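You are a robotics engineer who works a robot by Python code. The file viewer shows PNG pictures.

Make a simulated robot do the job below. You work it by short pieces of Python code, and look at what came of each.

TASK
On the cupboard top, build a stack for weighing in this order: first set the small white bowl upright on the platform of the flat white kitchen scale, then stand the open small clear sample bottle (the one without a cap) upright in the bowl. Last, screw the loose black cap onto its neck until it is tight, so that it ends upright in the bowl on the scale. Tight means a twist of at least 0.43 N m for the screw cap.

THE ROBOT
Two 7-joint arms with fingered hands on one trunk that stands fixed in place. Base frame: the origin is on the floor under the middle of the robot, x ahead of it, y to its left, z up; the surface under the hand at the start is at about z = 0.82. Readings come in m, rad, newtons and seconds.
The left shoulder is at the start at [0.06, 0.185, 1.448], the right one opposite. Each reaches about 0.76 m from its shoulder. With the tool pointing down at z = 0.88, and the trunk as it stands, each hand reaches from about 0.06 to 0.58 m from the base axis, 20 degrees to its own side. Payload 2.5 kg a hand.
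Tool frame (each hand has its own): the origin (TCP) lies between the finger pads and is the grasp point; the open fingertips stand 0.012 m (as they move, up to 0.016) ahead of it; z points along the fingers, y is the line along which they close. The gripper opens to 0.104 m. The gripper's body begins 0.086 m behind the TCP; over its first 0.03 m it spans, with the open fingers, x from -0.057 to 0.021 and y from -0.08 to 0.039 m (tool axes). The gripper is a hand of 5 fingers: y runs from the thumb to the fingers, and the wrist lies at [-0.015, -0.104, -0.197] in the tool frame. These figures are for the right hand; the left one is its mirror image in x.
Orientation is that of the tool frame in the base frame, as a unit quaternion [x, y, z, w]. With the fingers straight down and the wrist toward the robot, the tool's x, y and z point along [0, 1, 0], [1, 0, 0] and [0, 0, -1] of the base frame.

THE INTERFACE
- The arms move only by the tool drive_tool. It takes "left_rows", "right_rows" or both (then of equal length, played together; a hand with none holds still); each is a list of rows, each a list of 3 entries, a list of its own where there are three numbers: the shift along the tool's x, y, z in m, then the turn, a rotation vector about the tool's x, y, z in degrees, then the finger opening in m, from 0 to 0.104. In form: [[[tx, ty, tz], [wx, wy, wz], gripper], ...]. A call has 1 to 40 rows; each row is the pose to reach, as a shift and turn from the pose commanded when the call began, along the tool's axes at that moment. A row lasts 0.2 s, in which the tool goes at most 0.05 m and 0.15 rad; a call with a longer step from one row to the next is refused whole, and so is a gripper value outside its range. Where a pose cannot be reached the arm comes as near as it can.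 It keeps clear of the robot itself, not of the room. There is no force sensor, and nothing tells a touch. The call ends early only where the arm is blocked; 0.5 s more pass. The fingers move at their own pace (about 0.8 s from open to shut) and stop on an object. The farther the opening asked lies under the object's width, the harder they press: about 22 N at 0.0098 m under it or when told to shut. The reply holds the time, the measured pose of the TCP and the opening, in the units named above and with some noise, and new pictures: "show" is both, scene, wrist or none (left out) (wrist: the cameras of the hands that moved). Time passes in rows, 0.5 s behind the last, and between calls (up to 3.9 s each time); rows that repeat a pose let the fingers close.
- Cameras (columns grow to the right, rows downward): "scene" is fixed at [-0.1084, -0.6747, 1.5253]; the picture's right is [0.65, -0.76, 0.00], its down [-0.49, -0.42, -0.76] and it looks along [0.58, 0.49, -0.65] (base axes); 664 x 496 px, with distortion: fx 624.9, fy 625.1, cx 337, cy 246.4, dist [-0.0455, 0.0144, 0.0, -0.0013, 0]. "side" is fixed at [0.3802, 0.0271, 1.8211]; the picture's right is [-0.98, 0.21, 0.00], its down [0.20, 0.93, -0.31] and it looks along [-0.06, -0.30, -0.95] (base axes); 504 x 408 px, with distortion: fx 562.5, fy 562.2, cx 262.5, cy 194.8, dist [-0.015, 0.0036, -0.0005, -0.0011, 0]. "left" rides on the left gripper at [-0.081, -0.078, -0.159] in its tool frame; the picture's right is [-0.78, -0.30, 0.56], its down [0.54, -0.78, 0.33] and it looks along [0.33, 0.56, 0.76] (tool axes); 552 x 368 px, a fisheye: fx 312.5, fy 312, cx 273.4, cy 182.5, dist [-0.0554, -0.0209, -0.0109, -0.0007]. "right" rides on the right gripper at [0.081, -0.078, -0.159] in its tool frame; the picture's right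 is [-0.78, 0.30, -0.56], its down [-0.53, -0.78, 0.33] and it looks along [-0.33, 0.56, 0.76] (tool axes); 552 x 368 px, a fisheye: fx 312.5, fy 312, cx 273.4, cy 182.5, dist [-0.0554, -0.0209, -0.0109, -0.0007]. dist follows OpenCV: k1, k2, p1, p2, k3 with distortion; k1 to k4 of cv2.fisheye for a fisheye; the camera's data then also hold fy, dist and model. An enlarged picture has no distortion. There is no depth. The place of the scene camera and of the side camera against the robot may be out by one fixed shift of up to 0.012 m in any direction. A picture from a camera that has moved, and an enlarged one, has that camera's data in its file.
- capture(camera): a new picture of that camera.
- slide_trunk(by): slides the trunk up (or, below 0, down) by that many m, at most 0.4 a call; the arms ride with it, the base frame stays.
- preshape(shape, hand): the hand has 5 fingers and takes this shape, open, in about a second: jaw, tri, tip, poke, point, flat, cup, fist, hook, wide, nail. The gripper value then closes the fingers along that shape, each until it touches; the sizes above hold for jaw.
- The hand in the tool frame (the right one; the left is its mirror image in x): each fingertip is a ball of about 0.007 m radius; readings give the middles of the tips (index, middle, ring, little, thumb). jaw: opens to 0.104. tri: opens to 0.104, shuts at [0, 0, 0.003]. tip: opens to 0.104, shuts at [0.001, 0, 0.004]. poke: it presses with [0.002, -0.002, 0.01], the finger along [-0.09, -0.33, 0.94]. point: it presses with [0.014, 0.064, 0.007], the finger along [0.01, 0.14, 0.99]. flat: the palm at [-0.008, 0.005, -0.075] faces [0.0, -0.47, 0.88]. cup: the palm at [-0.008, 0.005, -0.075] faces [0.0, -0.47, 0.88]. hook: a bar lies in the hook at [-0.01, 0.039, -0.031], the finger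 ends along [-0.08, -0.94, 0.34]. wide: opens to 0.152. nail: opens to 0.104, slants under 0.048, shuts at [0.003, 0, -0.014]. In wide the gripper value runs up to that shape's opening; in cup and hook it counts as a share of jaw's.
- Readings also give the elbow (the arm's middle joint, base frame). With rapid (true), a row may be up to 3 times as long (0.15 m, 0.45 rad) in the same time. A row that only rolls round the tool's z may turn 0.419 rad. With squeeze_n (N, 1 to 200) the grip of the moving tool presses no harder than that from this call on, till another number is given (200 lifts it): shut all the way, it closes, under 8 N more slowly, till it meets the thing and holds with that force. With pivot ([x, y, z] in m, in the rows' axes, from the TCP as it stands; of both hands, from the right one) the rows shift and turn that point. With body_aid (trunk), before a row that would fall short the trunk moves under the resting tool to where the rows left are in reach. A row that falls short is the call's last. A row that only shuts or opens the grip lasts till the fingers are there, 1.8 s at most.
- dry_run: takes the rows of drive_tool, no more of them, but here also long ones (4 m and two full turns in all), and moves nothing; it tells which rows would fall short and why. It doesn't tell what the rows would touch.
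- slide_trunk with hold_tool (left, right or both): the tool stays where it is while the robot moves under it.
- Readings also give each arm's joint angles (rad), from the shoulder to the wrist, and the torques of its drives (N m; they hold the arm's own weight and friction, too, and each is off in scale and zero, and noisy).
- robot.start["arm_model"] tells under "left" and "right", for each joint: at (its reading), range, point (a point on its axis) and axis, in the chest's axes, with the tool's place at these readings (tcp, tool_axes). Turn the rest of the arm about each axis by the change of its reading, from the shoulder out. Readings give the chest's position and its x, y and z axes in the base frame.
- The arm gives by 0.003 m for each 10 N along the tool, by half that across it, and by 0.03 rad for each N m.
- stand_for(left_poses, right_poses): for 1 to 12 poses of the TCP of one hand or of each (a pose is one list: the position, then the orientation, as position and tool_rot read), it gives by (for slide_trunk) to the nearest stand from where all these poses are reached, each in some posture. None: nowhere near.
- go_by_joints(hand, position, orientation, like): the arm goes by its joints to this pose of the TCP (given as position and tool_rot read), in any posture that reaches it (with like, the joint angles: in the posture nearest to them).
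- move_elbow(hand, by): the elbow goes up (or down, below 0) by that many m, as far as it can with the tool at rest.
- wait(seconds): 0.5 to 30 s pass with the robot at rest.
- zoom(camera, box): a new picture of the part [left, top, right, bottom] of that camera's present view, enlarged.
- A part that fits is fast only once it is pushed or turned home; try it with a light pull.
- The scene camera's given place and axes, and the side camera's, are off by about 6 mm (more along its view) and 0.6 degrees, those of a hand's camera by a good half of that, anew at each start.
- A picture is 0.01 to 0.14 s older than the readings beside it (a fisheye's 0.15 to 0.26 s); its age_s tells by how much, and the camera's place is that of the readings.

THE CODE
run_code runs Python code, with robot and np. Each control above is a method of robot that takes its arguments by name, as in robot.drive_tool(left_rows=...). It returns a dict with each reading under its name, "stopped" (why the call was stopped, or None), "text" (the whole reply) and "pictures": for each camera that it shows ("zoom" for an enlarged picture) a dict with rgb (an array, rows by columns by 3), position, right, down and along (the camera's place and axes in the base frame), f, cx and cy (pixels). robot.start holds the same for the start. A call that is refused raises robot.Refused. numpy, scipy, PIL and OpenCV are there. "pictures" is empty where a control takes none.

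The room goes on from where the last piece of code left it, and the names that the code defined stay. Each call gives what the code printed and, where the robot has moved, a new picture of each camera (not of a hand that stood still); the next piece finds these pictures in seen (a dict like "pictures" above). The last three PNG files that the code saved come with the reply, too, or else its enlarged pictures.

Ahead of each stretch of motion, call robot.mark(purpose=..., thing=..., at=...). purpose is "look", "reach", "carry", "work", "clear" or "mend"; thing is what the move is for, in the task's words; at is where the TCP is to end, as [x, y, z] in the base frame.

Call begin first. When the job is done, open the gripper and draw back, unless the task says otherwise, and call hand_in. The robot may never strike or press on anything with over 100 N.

Request:
begin()

```text
The code runs in /workdir/runs/start0.
time: 0.0
left_position: [0.545, -0.0904, 1.2453]
left_tool_rot: [0.706, 0.708, 0.0, 0.0]
left_gripper_width: 0.1035
left_shape: jaw
left_fingertips: [[-0.0055, 0.0579, 0.0036], [0.0107, 0.0591, 0.0043], [0.028, 0.0605, 0.0002], [0.0432, 0.0572, -0.0195], [-0.0003, -0.0592, 0.0017]]
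left_joint angles: [1.587, -0.019, -1.618, 1.187, -2.157, 1.323, -1.843]
left_joint torques: [11.16, 0.09, 3.17, 0.56, -0.67, -0.42, -0.05]
left_elbow: [0.3319, 0.1609, 1.452]
right_position: [0.3349, -0.3713, 1.1657]
right_tool_rot: [0.707, 0.707, 0.0, 0.0]
right_gripper_width: 0.1035
right_shape: jaw
right_fingertips: [[0.0062, 0.0582, 0.0029], [-0.0118, 0.0589, 0.0037], [-0.0281, 0.0592, 0.0005], [-0.0422, 0.0567, -0.019], [-0.0004, -0.0598, 0.0026]]
right_joint angles: [0.358, 1.95, -1.005, 2.194, 0.784, -0.346, 1.023]
right_joint torques: [3.49, 6.34, 3.84, 0.13, -0.22, 0.41, 0.02]
right_elbow: [0.0414, -0.4409, 1.5324]
trunk travel left (down, up): [-0.843, 0.097]
chest position: [0.0007, 0.0009, 1.4483]
chest axes: [[1.0, 0.0, 0.0], [0.0, 1.0, 0.0], [0.0, 0.0, 1.0]]
at 0 s; pictures: scene, right, left, side
```

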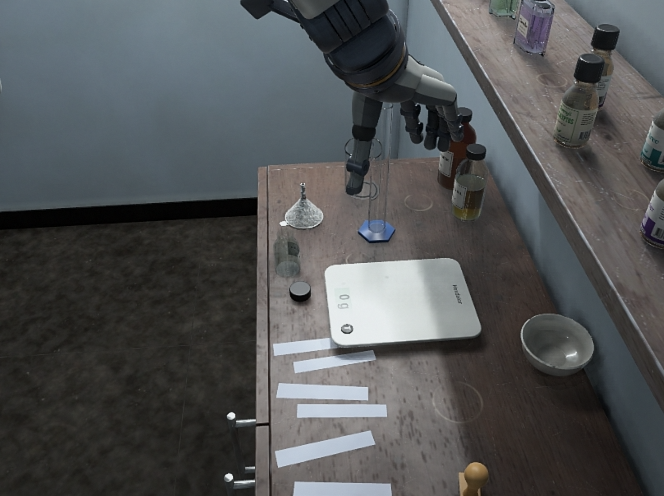

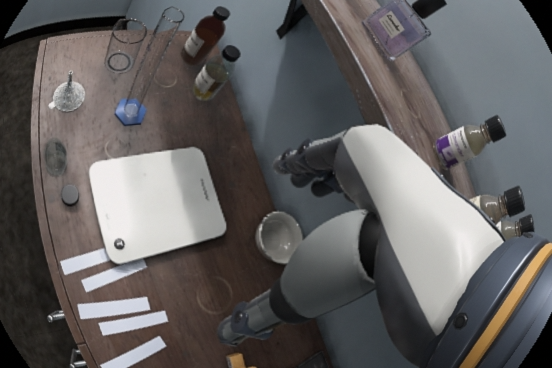

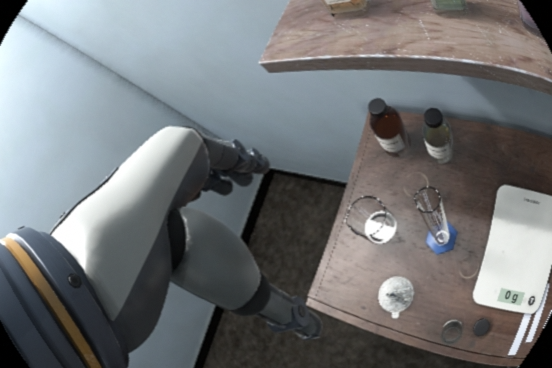

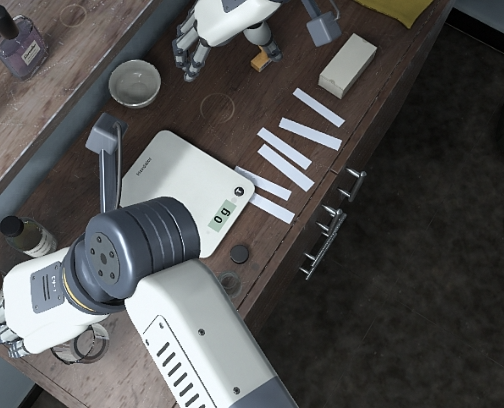

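```python
import numpy as np, cv2
from PIL import Image
S=robot.start
print(S.keys())
for k,v in S['pictures'].items():
    print(k,{a:b for a,b in v.items() if a!='rgb'}, v['rgb'].shape)
print(S['arm_model'])
z1=robot.zoom(camera='scene',box=[250,200,350,320])
z2=robot.zoom(camera='scene',box=[500,290,620,390])
z3=robot.zoom(camera='side',box=[190,220,280,310])
print({a:b for a,b in z1['pictures']['zoom'].items() if a!='rgb'})
print(z1['text'])
```

```text
dict_keys(['stopped', 'text', 'time', 'left_position', 'left_tool_rot', 'left_gripper_width', 'left_shape', 'left_fingertips', 'left_joint angles', 'left_joint torques', 'left_elbow', 'right_position', 'right_tool_rot', 'right_gripper_width', 'right_shape', 'right_fingertips', 'right_joint angles', 'right_joint torques', 'right_elbow', 'trunk travel left (down, up)', 'chest position', 'chest axes', 'pictures', 'arm_model'])
scene {'position': array([-0.1084, -0.6747,  1.5253]), 'right': array([ 0.6486, -0.7611,  0.    ]), 'down': array([-0.4944, -0.4213, -0.7603]), 'along': array([ 0.5787,  0.4932, -0.6496]), 'f': 624.9, 'cx': 337.0, 'cy': 246.4, 'fy': 625.1, 'dist': array([-0.0455,  0.0144,  0.    , -0.0013,  0.    ]), 'model': 'radial', 'age_s': 0.03} (496, 664, 3)
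right {'position': array([ 0.2581, -0.2894,  1.3228]), 'right': array([ 0.2973, -0.7761,  0.5562]), 'down': array([-0.7767, -0.5353, -0.3318]), 'along': array([ 0.5553, -0.3334, -0.7619]), 'f': 312.5, 'cx': 273.4, 'cy': 182.5, 'fy': 312.0, 'dist': array([-0.0554, -0.0209, -0.0109, -0.0007]), 'model': 'fisheye', 'age_s': 0.173} (368, 552, 3)
left {'position': array([ 0.4666, -0.1738,  1.4037]), 'right': array([-0.2956, -0.7754, -0.5579]), 'down': array([-0.7764,  0.5353, -0.3327]), 'along': array([ 0.5566,  0.3348, -0.7603]), 'f': 312.5, 'cx': 273.4, 'cy': 182.5, 'fy': 312.0, 'dist': array([-0.0554, -0.0209, -0.0109, -0.0007]), 'model': 'fisheye', 'age_s': 0.24} (368, 552, 3)
side {'position': array([0.3802, 0.0271, 1.8211]), 'right': array([-0.9783,  0.2071,  0.    ]), 'down': array([ 0.1968,  0.9297, -0.3112]), 'along': array([-0.0644, -0.3045, -0.9503]), 'f': 562.5, 'cx': 262.5, 'cy': 194.8, 'fy': 562.2, 'dist': array([-0.015 ,  0.0036, -0.0005, -0.0011,  0.    ]), 'model': 'radial', 'age_s': 0.029} (408, 504, 3)
{'left': {'at': [1.5865, -0.0192, -1.61862, 1.187, -2.15688, 1.32296, -1.84342], 'range': [[-1.15192, 2.96706], [-0.40143, 2.56563], [-2.56563, 2.56563], [0.03491, 2.51327], [-2.86234, 2.86234], [-2.00713, 2.00713], [-3.00197, 3.00197]], 'point': [[0.06, 0.1262, 0.0], [0.06, 0.185, 0.0], [0.141, 0.1834, 0.0013], [0.3295, 0.1598, 0.0033], [0.3779, 0.0893, 0.0007], [0.4411, -0.0757, -0.0061], [0.4742, -0.0756, -0.05]], 'axis': [[0.0, -1.0, 0.0], [-0.0157, 0.0, 0.9999], [-0.9997, 0.0192, -0.0157], [0.0166, 0.0477, -0.9987], [-0.3573, 0.9332, 0.0387], [0.7688, 0.2703, 0.5795], [-0.6018, -0.0006, 0.7987]], 'slides': [False, False, False, False, False, False, False], 'tcp': [0.5456, -0.0906, -0.2034], 'tool_axes': [[-0.0012, 1.0, -0.0001], [1.0, 0.0012, 0.0], [0.0,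 -0.0001, -1.0]]}, 'right': {'at': [0.35867, 1.94901, -1.00479, 2.19336, 0.78418, -0.34523, 1.02224], 'range': [[-1.15192, 2.96706], [-0.40143, 2.56563], [-2.56563, 2.56563], [0.03491, 2.51327], [-2.86234, 2.86234], [-2.00713, 2.00713], [-3.00197, 3.00197]], 'point': [[0.06, -0.1262, 0.0], [0.06, -0.185, 0.0], [0.0495, -0.2603, 0.028], [0.0405, -0.4422, 0.0824], [0.1063, -0.4369, 0.028], [0.2314, -0.3858, -0.0861], [0.2645, -0.3858, -0.1301]], 'axis': [[0.0, -1.0, 0.0], [-0.9364, 0.0, -0.351], [-0.1296, -0.9293, 0.3457], [0.6154, 0.198, 0.763], [0.7072, 0.2887, -0.6454], [0.6815, -0.5214, 0.5135], [0.6018, 0.0, -0.7986]], 'slides': [False, False, False, False, False, False, False], 'tcp': [0.3358, -0.3708, -0.2834], 'tool_axes': [[0.0, 1.0, 0.0], [1.0, 0.0, 0.0], [0.0, 0.0, -1.0]]}}
{'position': array([-0.1084, -0.6747,  1.5253]), 'right': array([ 0.6486, -0.7611,  0.    ]), 'down': array([-0.4944, -0.4213, -0.7603]), 'along': array([ 0.5787,  0.4932, -0.6496]), 'f': 2591.6, 'cx': 485.4, 'cy': 192.6, 'age_s': 0.03}
4.15 times; it has an f, cx and cy of its own
at 0 s; pictures: 002_zoom.png, 003_zoom.png, 004_zoom.png
```

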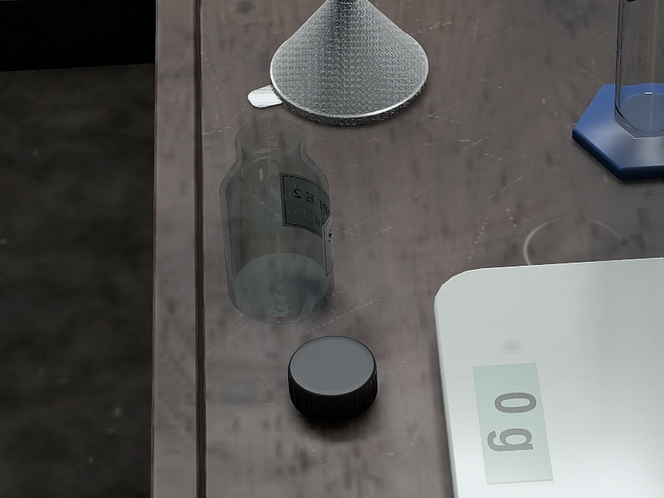

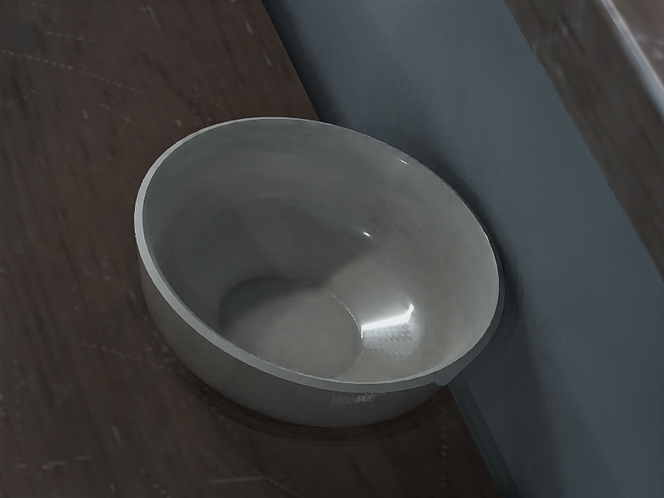

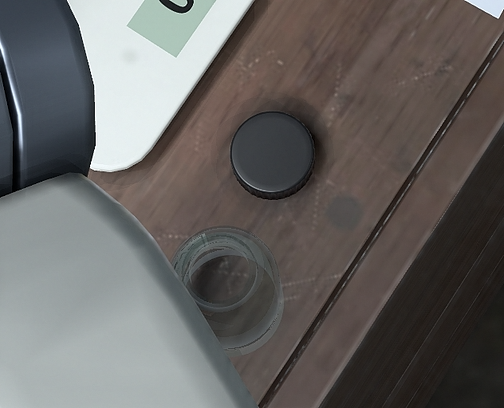

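```python
from scipy.spatial.transform import Rotation as Rot
from scipy.optimize import least_squares
def ray(cam,u,v):
    f=cam['f']; fy=cam.get('fy',f)
    K=np.array([[f,0,cam['cx']],[0,fy,cam['cy']],[0,0,1.]])
    p=np.array([[[u,v]]],float)
    m=cam.get('model')
    if m=='fisheye': x,y=cv2.fisheye.undistortPoints(p,K,np.array(cam['dist'],float))[0,0]
    elif m=='radial': x,y=cv2.undistortPoints(p,K,np.array(cam['dist'],float))[0,0]
    else: x,y=(u-cam['cx'])/f,(v-cam['cy'])/fy
    d=x*np.array(cam['right'])+y*np.array(cam['down'])+np.array(cam['along'])
    return np.array(cam['position']),d/np.linalg.norm(d)
def proj(cam,P):
    P=np.atleast_2d(P).astype(float)
    R=np.array([cam['right'],cam['down'],cam['along']]); q=(P-cam['position'])@R.T
    f=cam['f']; fy=cam.get('fy',f)
    K=np.array([[f,0,cam['cx']],[0,fy,cam['cy']],[0,0,1.]])
    m=cam.get('model')
    if m=='fisheye': o=cv2.fisheye.projectPoints(q.reshape(-1,1,3),np.zeros(3),np.zeros(3),K,np.array(cam['dist'],float))[0]
    elif m=='radial': o=cv2.projectPoints(q.reshape(-1,1,3),np.zeros(3),np.zeros(3),K,np.array(cam['dist'],float))[0]
    else: o=np.c_[f*q[:,0]/q[:,2]+cam['cx'],fy*q[:,1]/q[:,2]+cam['cy']]
    return o.reshape(-1,2)
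def onz(cam,u,v,z):
    o,d=ray(cam,u,v); return o+d*(z-o[2])/d[2]
def tri(*obs):
    A=np.zeros((3,3));b=np.zeros(3);L=[]
    for c,u,v in obs:
        o,d=ray(c,u,v);M=np.eye(3)-np.outer(d,d);A+=M;b+=M@o;L.append((o,M))
    p=np.linalg.solve(A,b)
    return p,[round(float(np.linalg.norm(M@(p-o))),4) for o,M in L]
np.set_printoptions(precision=4,suppress=True,linewidth=150)
def Z(cam,box): return robot.zoom(camera=cam,box=box)['pictures']['zoom']
zs1=z1['pictures']['zoom'];zs2=z2['pictures']['zoom'];zd1=z3['pictures']['zoom']
P0=S['pictures']
zd2=Z('side',[95,45,175,120])
zr1=Z('right',[20,125,120,225])
zl1=Z('left',[420,290,520,360])
print('cap top',tri((zs1,332.5,366),(zd1,273,152)))
```

```text
cap top (array([ 0.3768, -0.1857,  0.8542]), [0.0009, 0.0009])
at 0 s; pictures: 005_zoom.png, 006_zoom.png, 007_zoom.png
```

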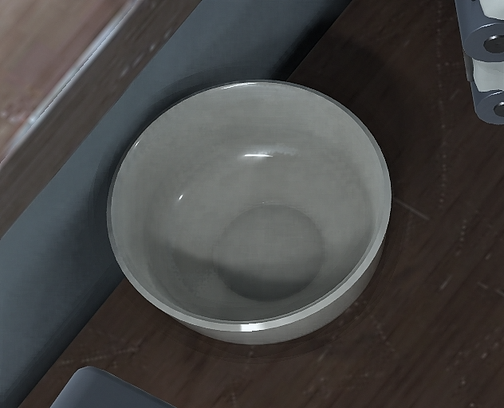

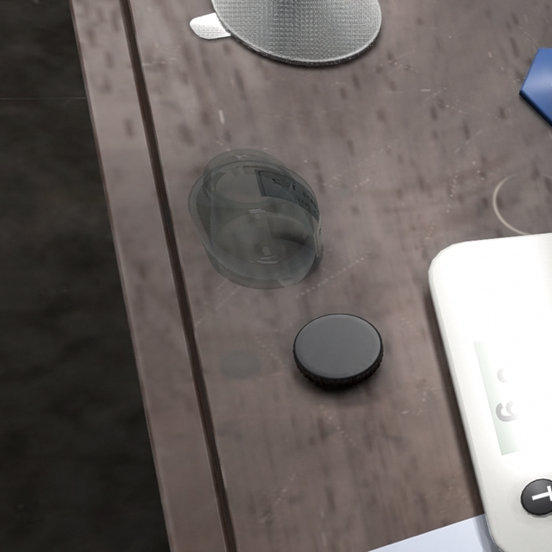

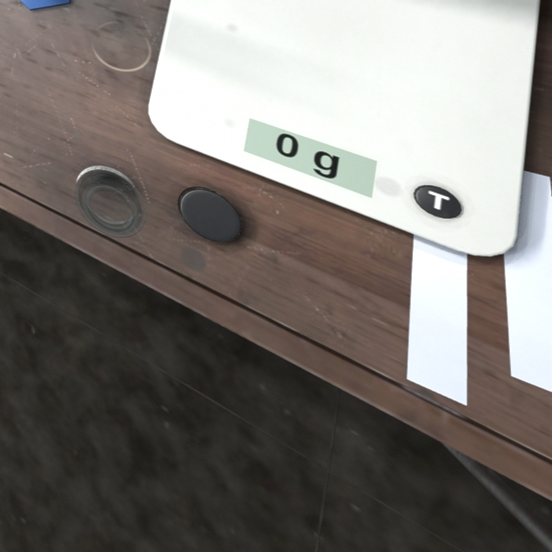

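```python
print('cap hand cams',tri((zr1,338,345),(zl1,211,216)))
print('cap all',tri((zr1,338,345),(zl1,211,216),(zs1,332.5,366),(zd1,273,152)))
zs3=Z('scene',[260,240,500,400])
zd3=Z('side',[110,110,310,270])
zr2=Z('right',[50,130,250,330])
```

```text
cap hand cams (array([ 0.373 , -0.189 ,  0.8373]), [0.004, 0.004])
cap all (array([ 0.3746, -0.1882,  0.8527]), [0.007, 0.0047, 0.0037, 0.0031])
at 0 s; pictures: 008_zoom.png, 009_zoom.png, 010_zoom.png
```

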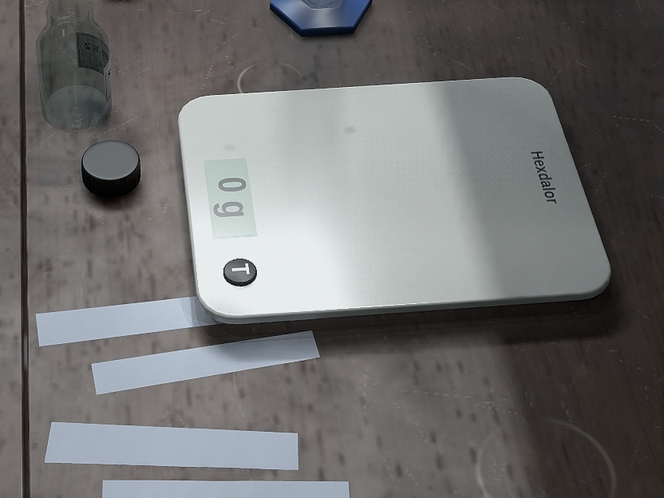

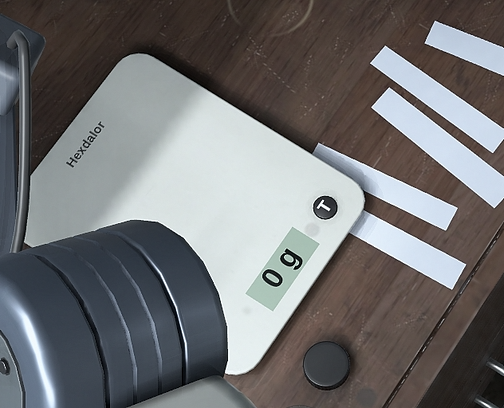

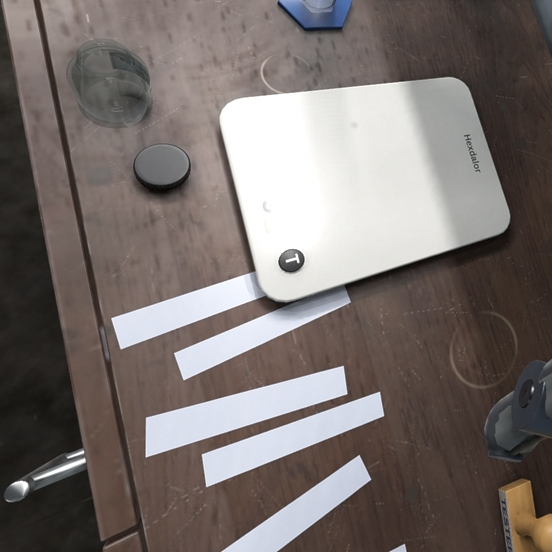

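```python
def adj(cam,x):
    c=dict(cam);R=Rot.from_rotvec(x[3:6]).as_matrix()
    c['position']=cam['position']+x[:3]
    for k in('right','down','along'):c[k]=R@cam[k]
    return c
obs={
's1a':[('scene',zs3,36.5,314),('side',zd3,452,290),('right',zr2,111.5,318),('left',zl1,407,379)],
's1b':[('scene',zs3,39,345.5),('side',zd3,466,264),('right',zr2,120.5,349),('left',zl1,467,405)],
's2a':[('scene',zs3,92,363.5),('side',zd3,449,230),('right',zr2,174,353),('left',zl1,511,376)],
's2b':[('scene',zs3,97.5,394),('side',zd3,459,207),('right',zr2,184,380)],
's2c':[('scene',zs3,319.5,357),('side',zd3,318,143),('right',zr2,350,303)],
's3a':[('scene',zs3,51,422),('side',zd3,494,207),('right',zr2,147,418)],
's3c':[('scene',zs3,298,433),('side',zd3,371,106),('right',zr2,344,366)],
's3d':[('scene',zs3,298,470),('side',zd3,389,88),('right',zr2,346.5,394)],
's4a':[('scene',zs3,103,480.5),('side',zd3,494,152),('right',zr2,202,454)],
's4c':[('scene',zs3,349,481.5),('side',zd3,370,64),('right',zr2,380,392)],
'T':[('scene',zs3,239.5,271),('side',zd3,324.5,207),('right',zr2,290.5,260),('left',zl1,437.5,201)],
'cap':[('scene',zs1,332.5,366),('side',zd1,273,152),('right',zr1,338,345),('left',zl1,211,216)],
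'dispa':[('scene',zs3,204,160),('side',zd3,273,316),('left',zl1,245,151)],
'dispb':[('scene',zs3,213,239),('side',zd3,320,242),('left',zl1,373,197)],
'dispc':[('scene',zs3,246.5,157),('side',zd3,246,299),('left',zl1,250,119)],
'dispd':[('scene',zs3,258,235),('side',zd3,294,226),('left',zl1,377,160)],
'hex':[('scene',zs3,544,178),('side',zd3,85,144),('right',zr2,472.5,153.5)],
}
cn=['scene','side','right','left'];names=list(obs)
def BA(obs,cn,sig):
    names=list(obs)
    p0=np.array([tri(*[(c,u,v) for _,c,u,v in obs[n]])[0] for n in names])
    def res(x):
        C={k:x[6*i:6*i+6] for i,k in enumerate(cn)};P=x[6*len(cn):-1].reshape(-1,3);r=[]
        for k in cn: r+=list(C[k][:3]/sig[k][0])+list(C[k][3:]/np.radians(sig[k][1]))
        for n,p in zip(names,P):
            for k,c,u,v in obs[n]: r+=list((proj(adj(c,C[k]),p)[0]-[u,v])/1.0)
            if n[0]=='s' and n[1].isdigit(): r.append((p[2]-x[-1])/0.0003)
        return np.array(r)
    s=least_squares(res,np.r_[np.zeros(6*len(cn)),p0.ravel(),0.82])
    cov=np.linalg.inv(s.jac.T@s.jac)
    return {k:s.x[6*i:6*i+6] for i,k in enumerate(cn)},dict(zip(names,s.x[6*len(cn):-1].reshape(-1,3))),s,np.sqrt(np.diag(cov))
sig={'scene':(0.007,0.4),'side':(0.007,0.4),'right':(0.0025,0.25),'left':(0.0025,0.25)}
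C,PT,s,sd=BA(obs,cn,sig)
for k in C:print(k,C[k][:3],np.degrees(C[k][3:]))
for k in PT:print(k,PT[k])
print('z',s.x[-1],sd[-4:],'rms',np.sqrt(np.mean(s.fun**2)),np.abs(s.fun).max())
```

```text
scene [-0.0086 -0.0033 -0.0055] [-0.0729  0.343  -0.4111]
side [-0.0014 -0.003  -0.0102] [-0.0479  0.0247 -0.2681]
right [ 0.002  -0.0017 -0.0002] [-0.1852 -0.1259  0.0905]
left [-0.0007  0.0025  0.0022] [0.0697 0.1602 0.1132]
s1a [ 0.2736 -0.227   0.8256]
s1b [ 0.2592 -0.2434  0.8257]
s2a [ 0.2678 -0.2715  0.8256]
s2b [ 0.2555 -0.2872  0.8257]
s2c [ 0.3456 -0.3583  0.8256]
s3a [ 0.2291 -0.2816  0.8256]
s3c [ 0.3014 -0.3788  0.8257]
s3d [ 0.2846 -0.3914  0.8255]
s4a [ 0.2201 -0.3239  0.8256]
s4c [ 0.2948 -0.4142  0.8255]
T [ 0.3515 -0.3008  0.845 ]
cap [ 0.373  -0.1896  0.8394]
dispa [ 0.4027 -0.2324  0.8436]
dispb [ 0.3606 -0.2755  0.8443]
dispc [ 0.4194 -0.2488  0.8436]
dispd [ 0.3775 -0.2918  0.8444]
hex [ 0.5127 -0.386   0.844 ]
z 0.8255934421103039 [0.0028 0.0026 0.0052 0.0051] rms 0.7155572216977744 2.715854308373423
at 0 s; pictures: none, as the robot has not moved
```

```python
def A(k,c): return adj(c,C[k])
def circ(c,r,n=90):
    t=np.linspace(0,2*np.pi,n);return np.c_[c[0]+r*np.cos(t),c[1]+r*np.sin(t),np.full(n,c[2])]
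def fitcirc(data,x0,fixz=None):
    def res(x):
        r=[]
        for cam,pts in data:
            for u,v in pts:
                z=x[2] if fixz is None else fixz
                p=onz(cam,u,v,z);r.append(np.hypot(*(p[:2]-x[:2]))-x[3])
        if fixz is not None:r.append(x[2]-fixz)
        return np.array(r)
    s=least_squares(res,x0);return s.x,np.sqrt(np.mean(s.fun**2))
def overlay(cam,curves,name,scale=1.5,gain=1.0):
    im=np.clip(cam['rgb'].astype(float)*gain,0,255).astype(np.uint8)
    im=cv2.resize(im,None,fx=scale,fy=scale,interpolation=cv2.INTER_CUBIC)
    cols=[(255,0,0),(0,255,0),(0,160,255),(255,255,0),(255,0,255),(0,255,255)]
    for i,P in enumerate(curves):
        for u,v in proj(cam,P):
            cv2.circle(im,(int(round((u+.5)*scale-.5)),int(round((v+.5)*scale-.5))),1,cols[i%6],-1)
    if name: Image.fromarray(im).save(name)
    return im
rim,e=fitcirc([(A('scene',zs2),[(134,220),(150,172),(200,132),(265,117),(330,124),(400,152),(460,196),(495,245),(504,285),(490,335),(440,374),(370,391),(300,385),(230,354),(170,304),(140,255)]),
 (A('side',zd2),[(107,212),(120,160),(170,105),(260,79),(330,95),(375,138),(392,195),(375,255),(320,310),(240,332),(170,315),(125,270)])],[.5,-.5,.87,.05])
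print('rim',rim,e)
bot,e=fitcirc([(A('scene',zs2),[(219,310),(235,285),(270,275),(320,287),(350,313),(361,340),(350,368)]),(A('side',zd2),[(212,255),(230,217),(268,203),(305,216),(322,248),(305,285),(265,300),(228,287)])],[.5,-.5,.83,.02])
print('bowl floor',bot,e)
capc,e=fitcirc([(A('scene',zs1),[(289,368),(332,336),(376,366),(333,396),(301,346),(364,388)]),(A('side',zd1),[(231,152),(273,111),(315,151),(273,192)])],[.37,-.19,.84,.015])
print('cap',capc,e)
mouth,e=fitcirc([(A('scene',zs1),[(235,143),(270,118),(305,140),(272,165)]),(A('side',zd1),[(186,272),(222,234),(262,272),(226,311)]),(A('right',zr1),[(204,180),(250,149),(295,180)])],[.39,-.14,.9,.013])
print('mouth',mouth,e)
base,e=fitcirc([(A('scene',zs1),[(229,290),(280,253),(334,285),(282,323)]),(A('right',zr1),[(265,288),(322,245),(208,255)])],[.39,-.14,.83,.02],fixz=0.8256)
print('base',base,e)
overlay(A('scene',zs2),[circ(rim,rim[3]),circ(bot,bot[3])],'a.png')
overlay(A('scene',zs1),[circ(mouth,mouth[3]),circ(base,base[3]),circ(capc,capc[3])],'b.png',gain=1.6)
overlay(A('side',zd1),[circ(mouth,mouth[3]),circ(base,base[3]),circ(capc,capc[3])],'c.png',scale=2,gain=1.6)
```

```text
rim [ 0.5019 -0.5485  0.8684  0.0493] 0.0004004446537648168
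bowl floor [ 0.5029 -0.5487  0.8335  0.0195] 0.00023149680738585965
cap [ 0.3729 -0.1899  0.8396  0.0162] 0.0003302053951317955
mouth [ 0.4    -0.1372  0.9029  0.0136] 0.0007178802512590801
base [ 0.402  -0.135   0.8256  0.0206] 0.00037410094571208204
at 0 s; pictures: a.png, b.png, c.png
```

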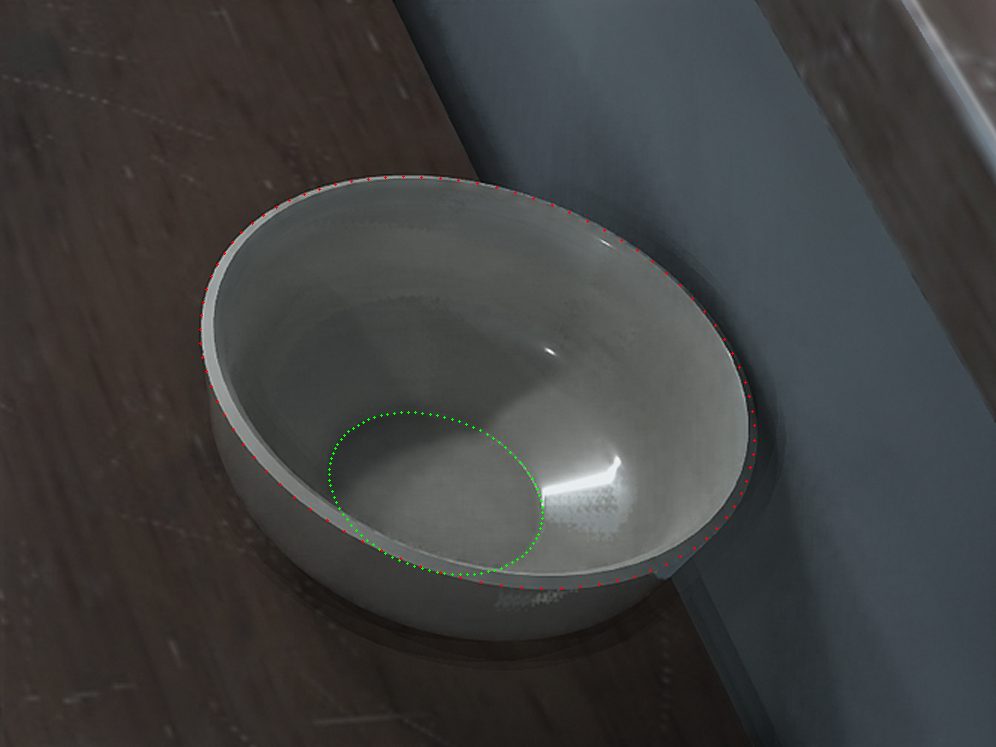

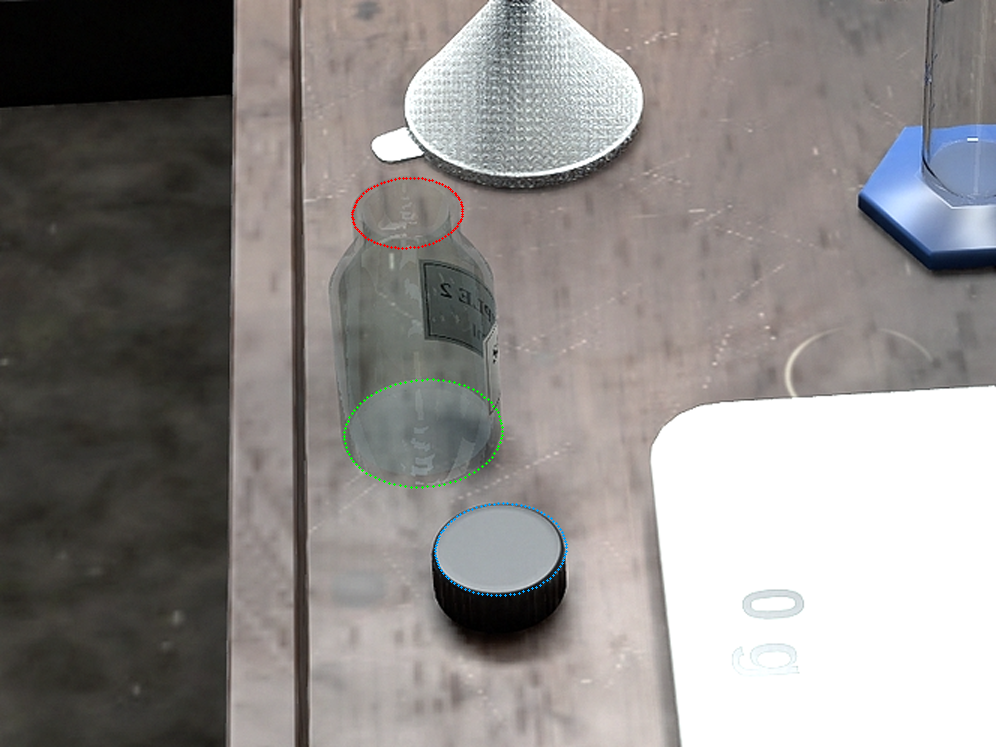

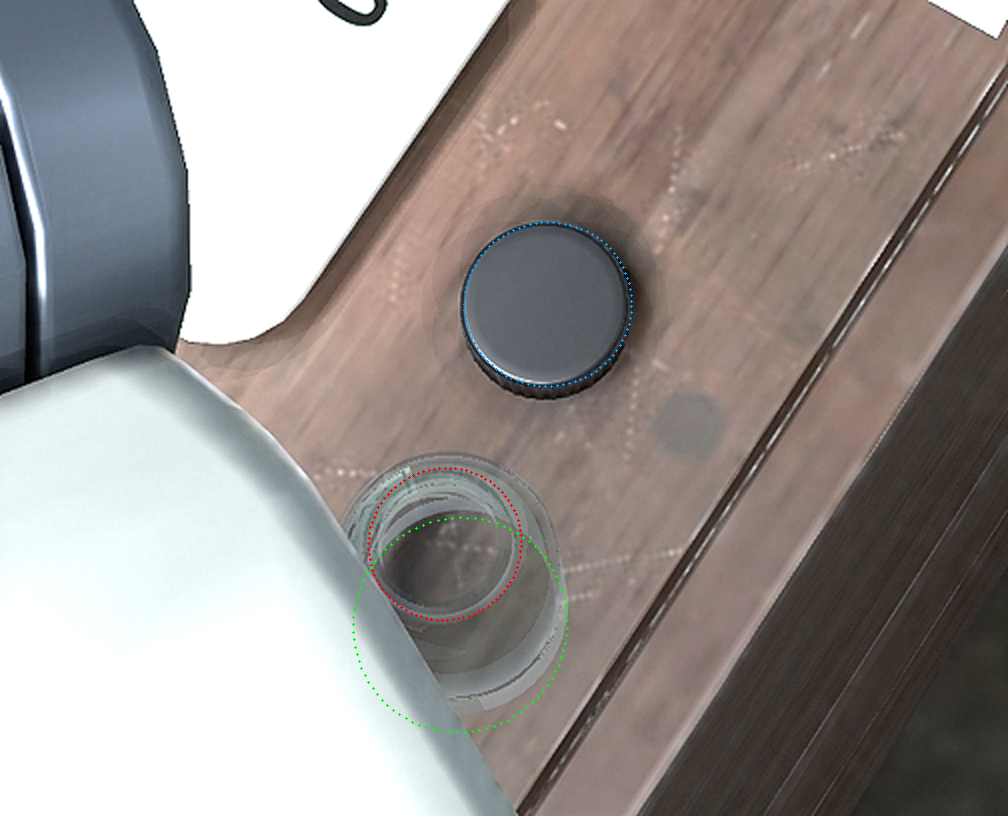

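```python
cS,cD,cR,cL=[A(k,P0[k]) for k in cn]
for k in ['scene','side','right','left']:
    pass
def up(k,s=2):
    im=cv2.resize(P0[k]['rgb'],None,fx=s,fy=s,interpolation=cv2.INTER_CUBIC)
    im=(255*(im/255.)**0.7).astype(np.uint8)
    Image.fromarray(im).save(k+'_up.png')
up('scene');up('side');up('right')
```

```text
at 0 s; pictures: scene_up.png, side_up.png, right_up.png
```

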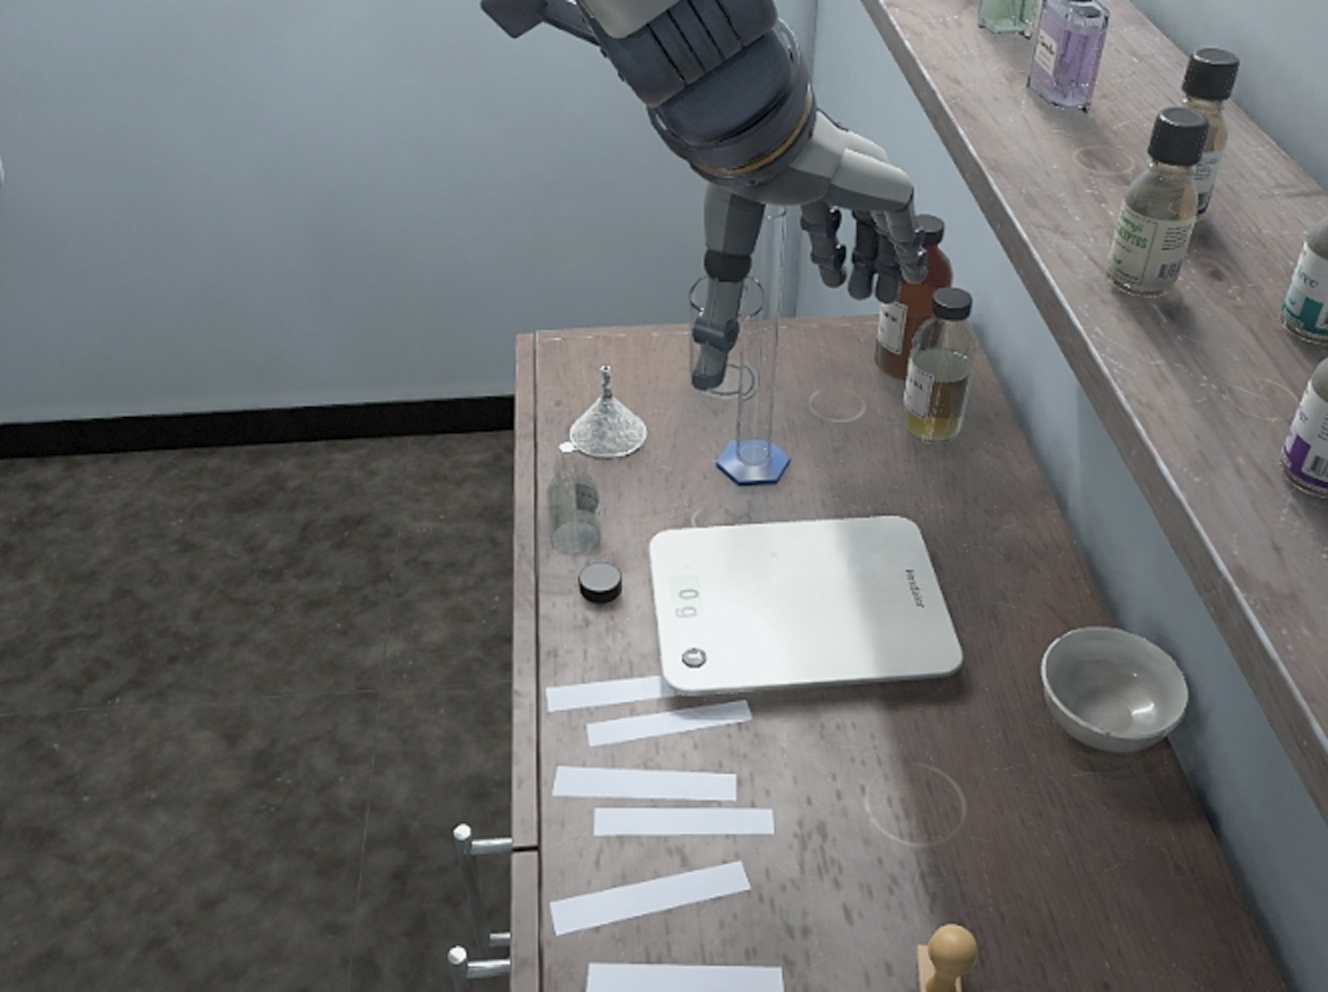

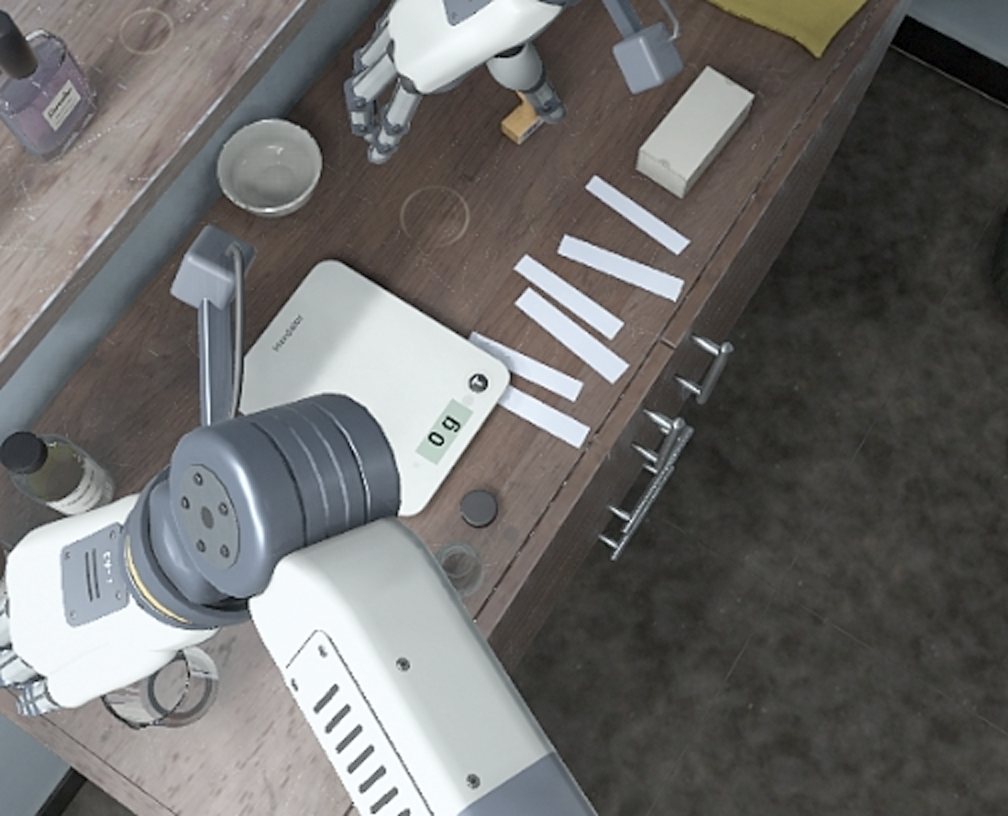

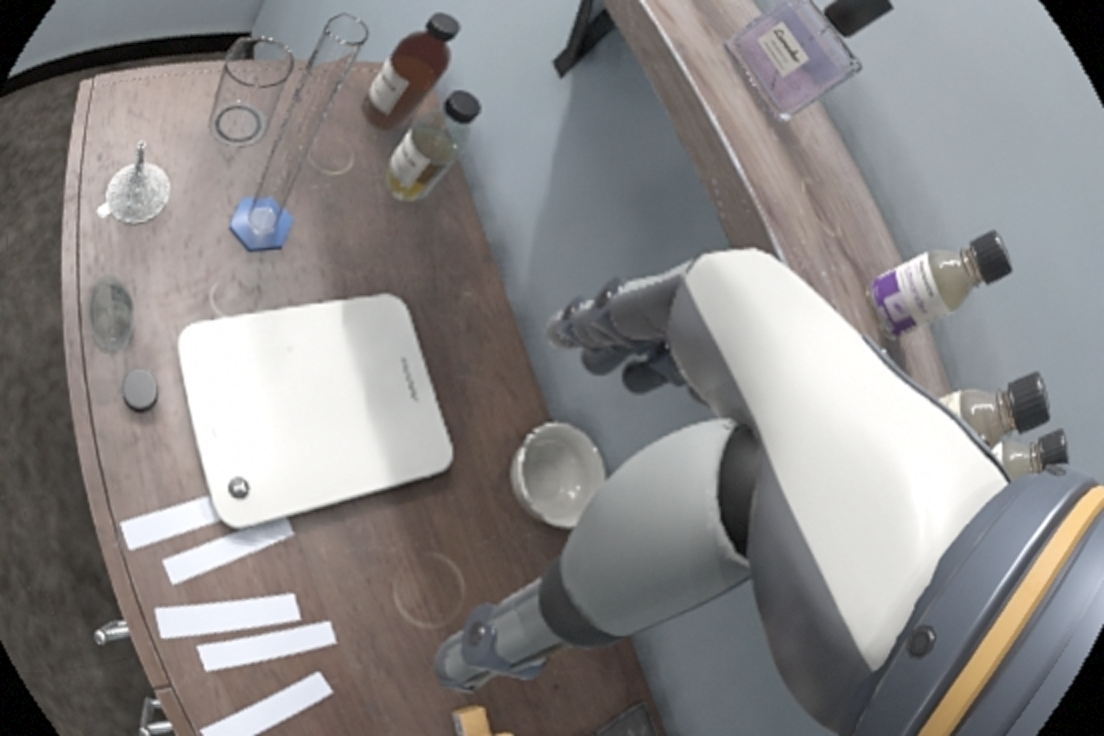

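```python
ZT=0.8256
def h(u,v): return ((u+.5)/2-.5,(v+.5)/2-.5)
def plane(cam,pts):
    D=np.array([ray(cam,*p)[1] for p in pts]);n=np.linalg.svd(D)[2][-1];return n,n@cam['position']
def line(*pl):
    N=np.array([p[0] for p in pl]);d=np.linalg.svd(N)[2][-1]
    p=np.linalg.lstsq(np.vstack([N,d]),np.r_[[q[1] for q in pl],d@[.5,-.4,1]],rcond=None)[0];return p,d
f1=onz(cS,*h(537,331),ZT);f2=onz(cS,*h(538,990),ZT)
U=(f1-f2)/np.linalg.norm(f1-f2); V=np.array([U[1],-U[0],0])
print('front',f1,f2,U,V,np.degrees(np.arctan2(U[1],U[0])))
uv=lambda p:np.array([p@U,p@V,p[2]])
print('front uv',uv(f1),uv(f2))
print('back',uv(onz(cS,*h(1000,390),ZT)),uv(onz(cS,*h(1285,990),ZT)),uv(onz(cD,*h(100,322),ZT)),uv(onz(cD,*h(345,55),ZT)))
p,d=line(plane(cS,[h(878,0),h(1100,350),h(1328,715)]),plane(cD,[h(0,318),h(305,0)]),plane(cR,[h(645,0),h(722,130),h(780,250)]))
print('shelf top edge',uv(p),d)
p,d=line(plane(cS,[h(860,0),h(1060,365),h(1328,850)]),plane(cD,[h(0,388),h(355,0)]),plane(cR,[h(605,10),h(680,140),h(730,245)]))
print('shelf low edge',uv(p),d)
print('cyl top',tri((cR,*h(346,30)),(cL,427,199),(cS,*h(765,205))))
print('cyl base',onz(cS,*h(754,458),ZT+.005),uv(onz(cS,*h(754,458),ZT+.005)))
print('funnel tip',tri((cR,*h(142,146)),(cS,*h(606,369))))
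print('beaker top',tri((cR,*h(258,62)),(cS,*h(726,297)),(cL,364,217)))
print('bottle y',tri((cR,*h(463,103)),(cS,*h(952,298)),(cL,433,116)))
print('stamp',onz(cS,*h(953,945),ZT+.05))
cor=[onz(A('scene',zs3),u,v,0.844) for u,v in [(176,97),(546,74),(618,294),(199,320)]]
print(np.array(cor),np.mean(cor,0))
print([uv(c) for c in cor])
print('bowl',uv(rim[:3]),'bottle',uv(mouth[:3]),'cap',uv(capc[:3]))
```

```text
front [0.5993 0.1062 0.8256] [ 0.1058 -0.3841  0.8256] [0.7095 0.7047 0.    ] [ 0.7047 -0.7095  0.    ] 44.80853243603864
front uv [0.5    0.347  0.8256] [-0.1957  0.347   0.8256]
back [0.3621 0.7817 0.8256] [-0.2362  0.7844  0.8256] [0.1755 0.7985 0.8256] [-0.1883  0.7771  0.8256]
shelf top edge [0.0773 0.6212 1.2103] [ 0.738   0.6745 -0.0188]
shelf low edge [0.0824 0.6071 1.1968] [ 0.7445  0.6664 -0.0403]
cyl top (array([ 0.5707, -0.188 ,  1.074 ]), [0.0023, 0.0011, 0.0019])
cyl base [ 0.5732 -0.1862  0.8306] [0.2754 0.536  0.8306]
funnel tip (array([ 0.5163, -0.0682,  0.9028]), [0.0007, 0.0007])
beaker top (array([ 0.656 , -0.0886,  0.915 ]), [0.0018, 0.0011, 0.0008])
bottle y (array([ 0.7167, -0.2792,  0.9614]), [0.0015, 0.0006, 0.0013])
stamp [ 0.2571 -0.5648  0.8756]
[[ 0.4321 -0.1866  0.844 ]
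 [ 0.5869 -0.3409  0.844 ]
 [ 0.4646 -0.4595  0.844 ]
 [ 0.3132 -0.3052  0.844 ]] [ 0.4492 -0.3231  0.844 ]
[array([0.175 , 0.4369, 0.844 ]), array([0.1761, 0.6555, 0.844 ]), array([0.0058, 0.6534, 0.844 ]), array([0.0071, 0.4373, 0.844 ])]
bowl [-0.0304  0.7429  0.8684] bottle [0.1871 0.3792 0.9029] cap [0.1307 0.3976 0.8396]
at 0 s; pictures: none, as the robot has not moved
```

```python
near=rim[:3]-V*0.046+np.array([0,0,-0.012])
robot.mark(purpose='reach',thing='small white bowl',at=[float(x) for x in near])
r=robot.preshape(shape='tri',hand='right')
print(r['text'])
zh1=Z('scene',[300,30,500,210])
zh2=Z('side',[150,0,350,110])
```

```text
time: 0.9
left_position: [0.5449, -0.0904, 1.2453]
left_tool_rot: [0.706, 0.708, 0.0, 0.0]
left_gripper_width: 0.1035
left_shape: jaw
left_fingertips: [[-0.0055, 0.0579, 0.0036], [0.0107, 0.0591, 0.0043], [0.028, 0.0605, 0.0002], [0.0432, 0.0572, -0.0195], [-0.0003, -0.0592, 0.0017]]
left_joint angles: [1.587, -0.019, -1.618, 1.187, -2.157, 1.323, -1.843]
left_joint torques: [11.08, 0.18, 3.22, 0.55, -0.69, -0.38, 0.02]
left_elbow: [0.3319, 0.1609, 1.452]
right_position: [0.3349, -0.3714, 1.1657]
right_tool_rot: [0.707, 0.707, 0.0, 0.0]
right_gripper_width: 0.1018
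right_shape: tri
right_fingertips: [[0.0097, 0.0577, 0.0024], [-0.0091, 0.0588, 0.0043], [-0.0249, -0.0082, -0.0511], [-0.0366, -0.0091, -0.0542], [-0.0004, -0.0598, 0.0026]]
right_joint angles: [0.36, 1.95, -1.005, 2.194, 0.784, -0.346, 1.023]
right_joint torques: [3.78, 6.33, 3.93, 0.12, -0.2, 0.35, 0.0]
right_elbow: [0.0414, -0.4409, 1.5324]
trunk travel left (down, up): [-0.843, 0.097]
chest position: [0.0007, 0.0009, 1.4483]
chest axes: [[1.0, 0.0, 0.0], [0.0, 1.0, 0.0], [0.0, 0.0, 1.0]]
at 1 s; pictures: scene, side, 012_zoom.png, 013_zoom.png
```

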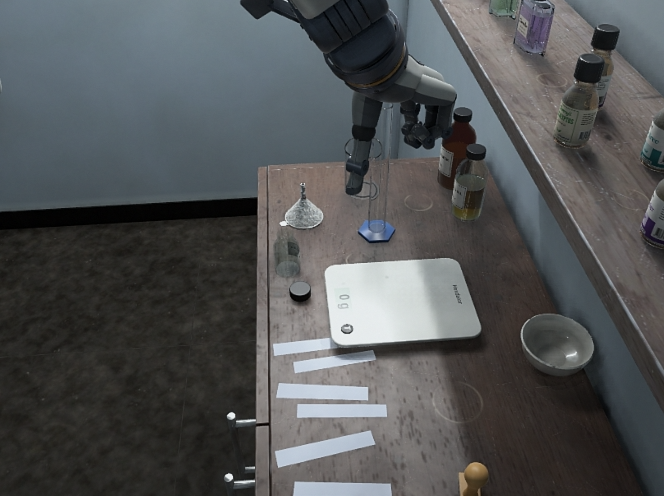

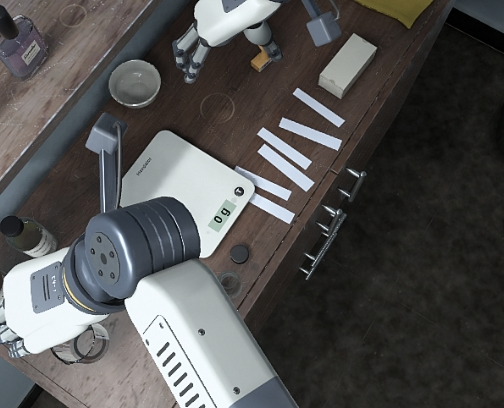

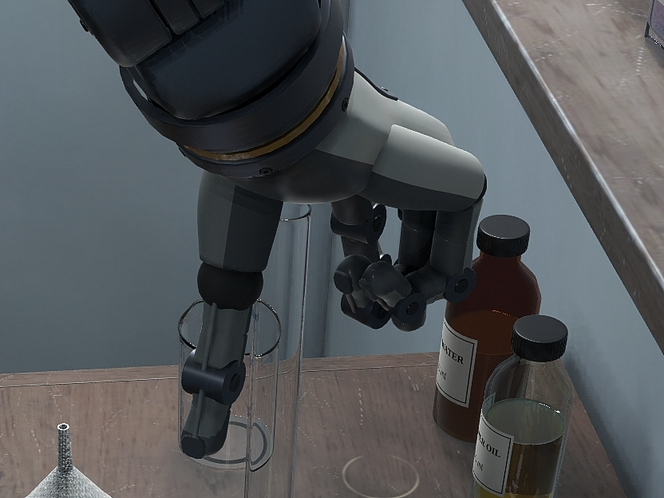

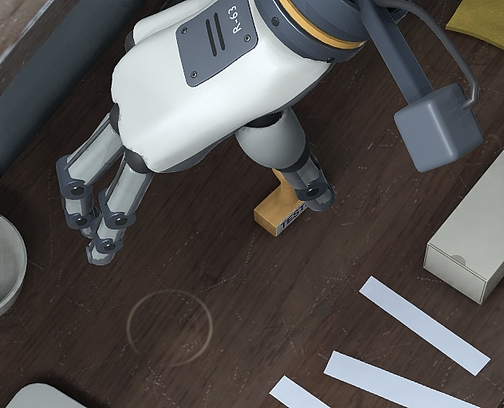

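```python
def pose(r,hd): return np.array(r[hd+'_position']),Rot.from_quat(r[hd+'_tool_rot']).as_matrix()
pR,RR=pose(r,'right')
def onplane_tool(cam,u,v,p,R,x):
    o,d=ray(cam,u,v);o=R.T@(o-p);d=R.T@d;return o+d*(x-o[0])/d[0]
c=A('scene',zh1)
for nm,u,v,x in [('lilPIP',461,286,-.054),('lilDIP',410,315,-.048),('ringDIP',372,315,-.032),('lil tip',380,275,-.037),('ring tip',350,272,-.025),('thumb tip',200,440,0),('thumb IP',215,380,0),('thumb MP',231,285,0),('lilMCP',465,185,-.05)]:
    print(nm,onplane_tool(c,u,v,pR,RR,x))
tips=np.array(r['right_fingertips'])
W=pR+tips@RR.T
fl=pR+np.array([[-.015,-.071,-.153],[-.015,-.104,-.197],[.081,-.078,-.159]])@RR.T
overlay(c,[W,fl],'a.png',gain=1.8)
overlay(A('side',zh2),[W,fl],'b.png',scale=2,gain=1.2)
AM=S['arm_model']
def fk(hd,q,chest_z=1.4483,full=False):
    m=AM[hd];T=np.eye(4);pts=[];axs=[]
    for i in range(7):
        a=np.array(m['axis'][i]);a=a/np.linalg.norm(a);p=np.array(m['point'][i])
        pts.append(T[:3,:3]@p+T[:3,3]);axs.append(T[:3,:3]@a)
        R=Rot.from_rotvec(a*(q[i]-m['at'][i])).as_matrix();M=np.eye(4);M[:3,:3]=R;M[:3,3]=p-R@p;T=T@M
    off=np.array([0,0,chest_z])
    p=T[:3,:3]@np.array(m['tcp'])+T[:3,3]+off;R=T[:3,:3]@np.array(m['tool_axes']).T
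    if full:return p,R,np.array(pts)+off,np.array(axs)
    return p,R
print(fk('right',r['right_joint angles'],full=True))
```

```text
lilPIP [-0.054   0.0101 -0.0498]
lilDIP [-0.048  -0.0118 -0.0461]
ringDIP [-0.032  -0.0103 -0.0392]
lil tip [-0.037  -0.0156 -0.0592]
ring tip [-0.025  -0.0156 -0.0559]
thumb tip [ 0.     -0.0651 -0.0014]
thumb IP [ 0.     -0.0572 -0.0226]
thumb MP [ 0.     -0.0496 -0.0568]
lilMCP [-0.05    0.0112 -0.086 ]
(array([ 0.3359, -0.371 ,  1.1653]), array([[ 0.0008,  1.    ,  0.0007],
       [ 1.    , -0.0008, -0.0007],
       [-0.0007,  0.0007, -1.    ]]), array([[ 0.06  , -0.1262,  1.4483],
       [ 0.06  , -0.185 ,  1.4483],
       [ 0.0494, -0.2603,  1.4764],
       [ 0.0403, -0.4421,  1.5309],
       [ 0.1062, -0.4368,  1.4766],
       [ 0.2314, -0.3858,  1.3626],
       [ 0.2645, -0.3858,  1.3186]]), array([[ 0.    , -1.    ,  0.    ],
       [-0.9359,  0.    , -0.3522],
       [-0.1304, -0.929 ,  0.3464],
       [ 0.6146,  0.1984,  0.7635],
       [ 0.7078,  0.2884, -0.6448],
       [ 0.6811, -0.521 ,  0.5146],
       [ 0.6023, -0.0011, -0.7982]]))
at 1 s; pictures: a.png, b.png
```

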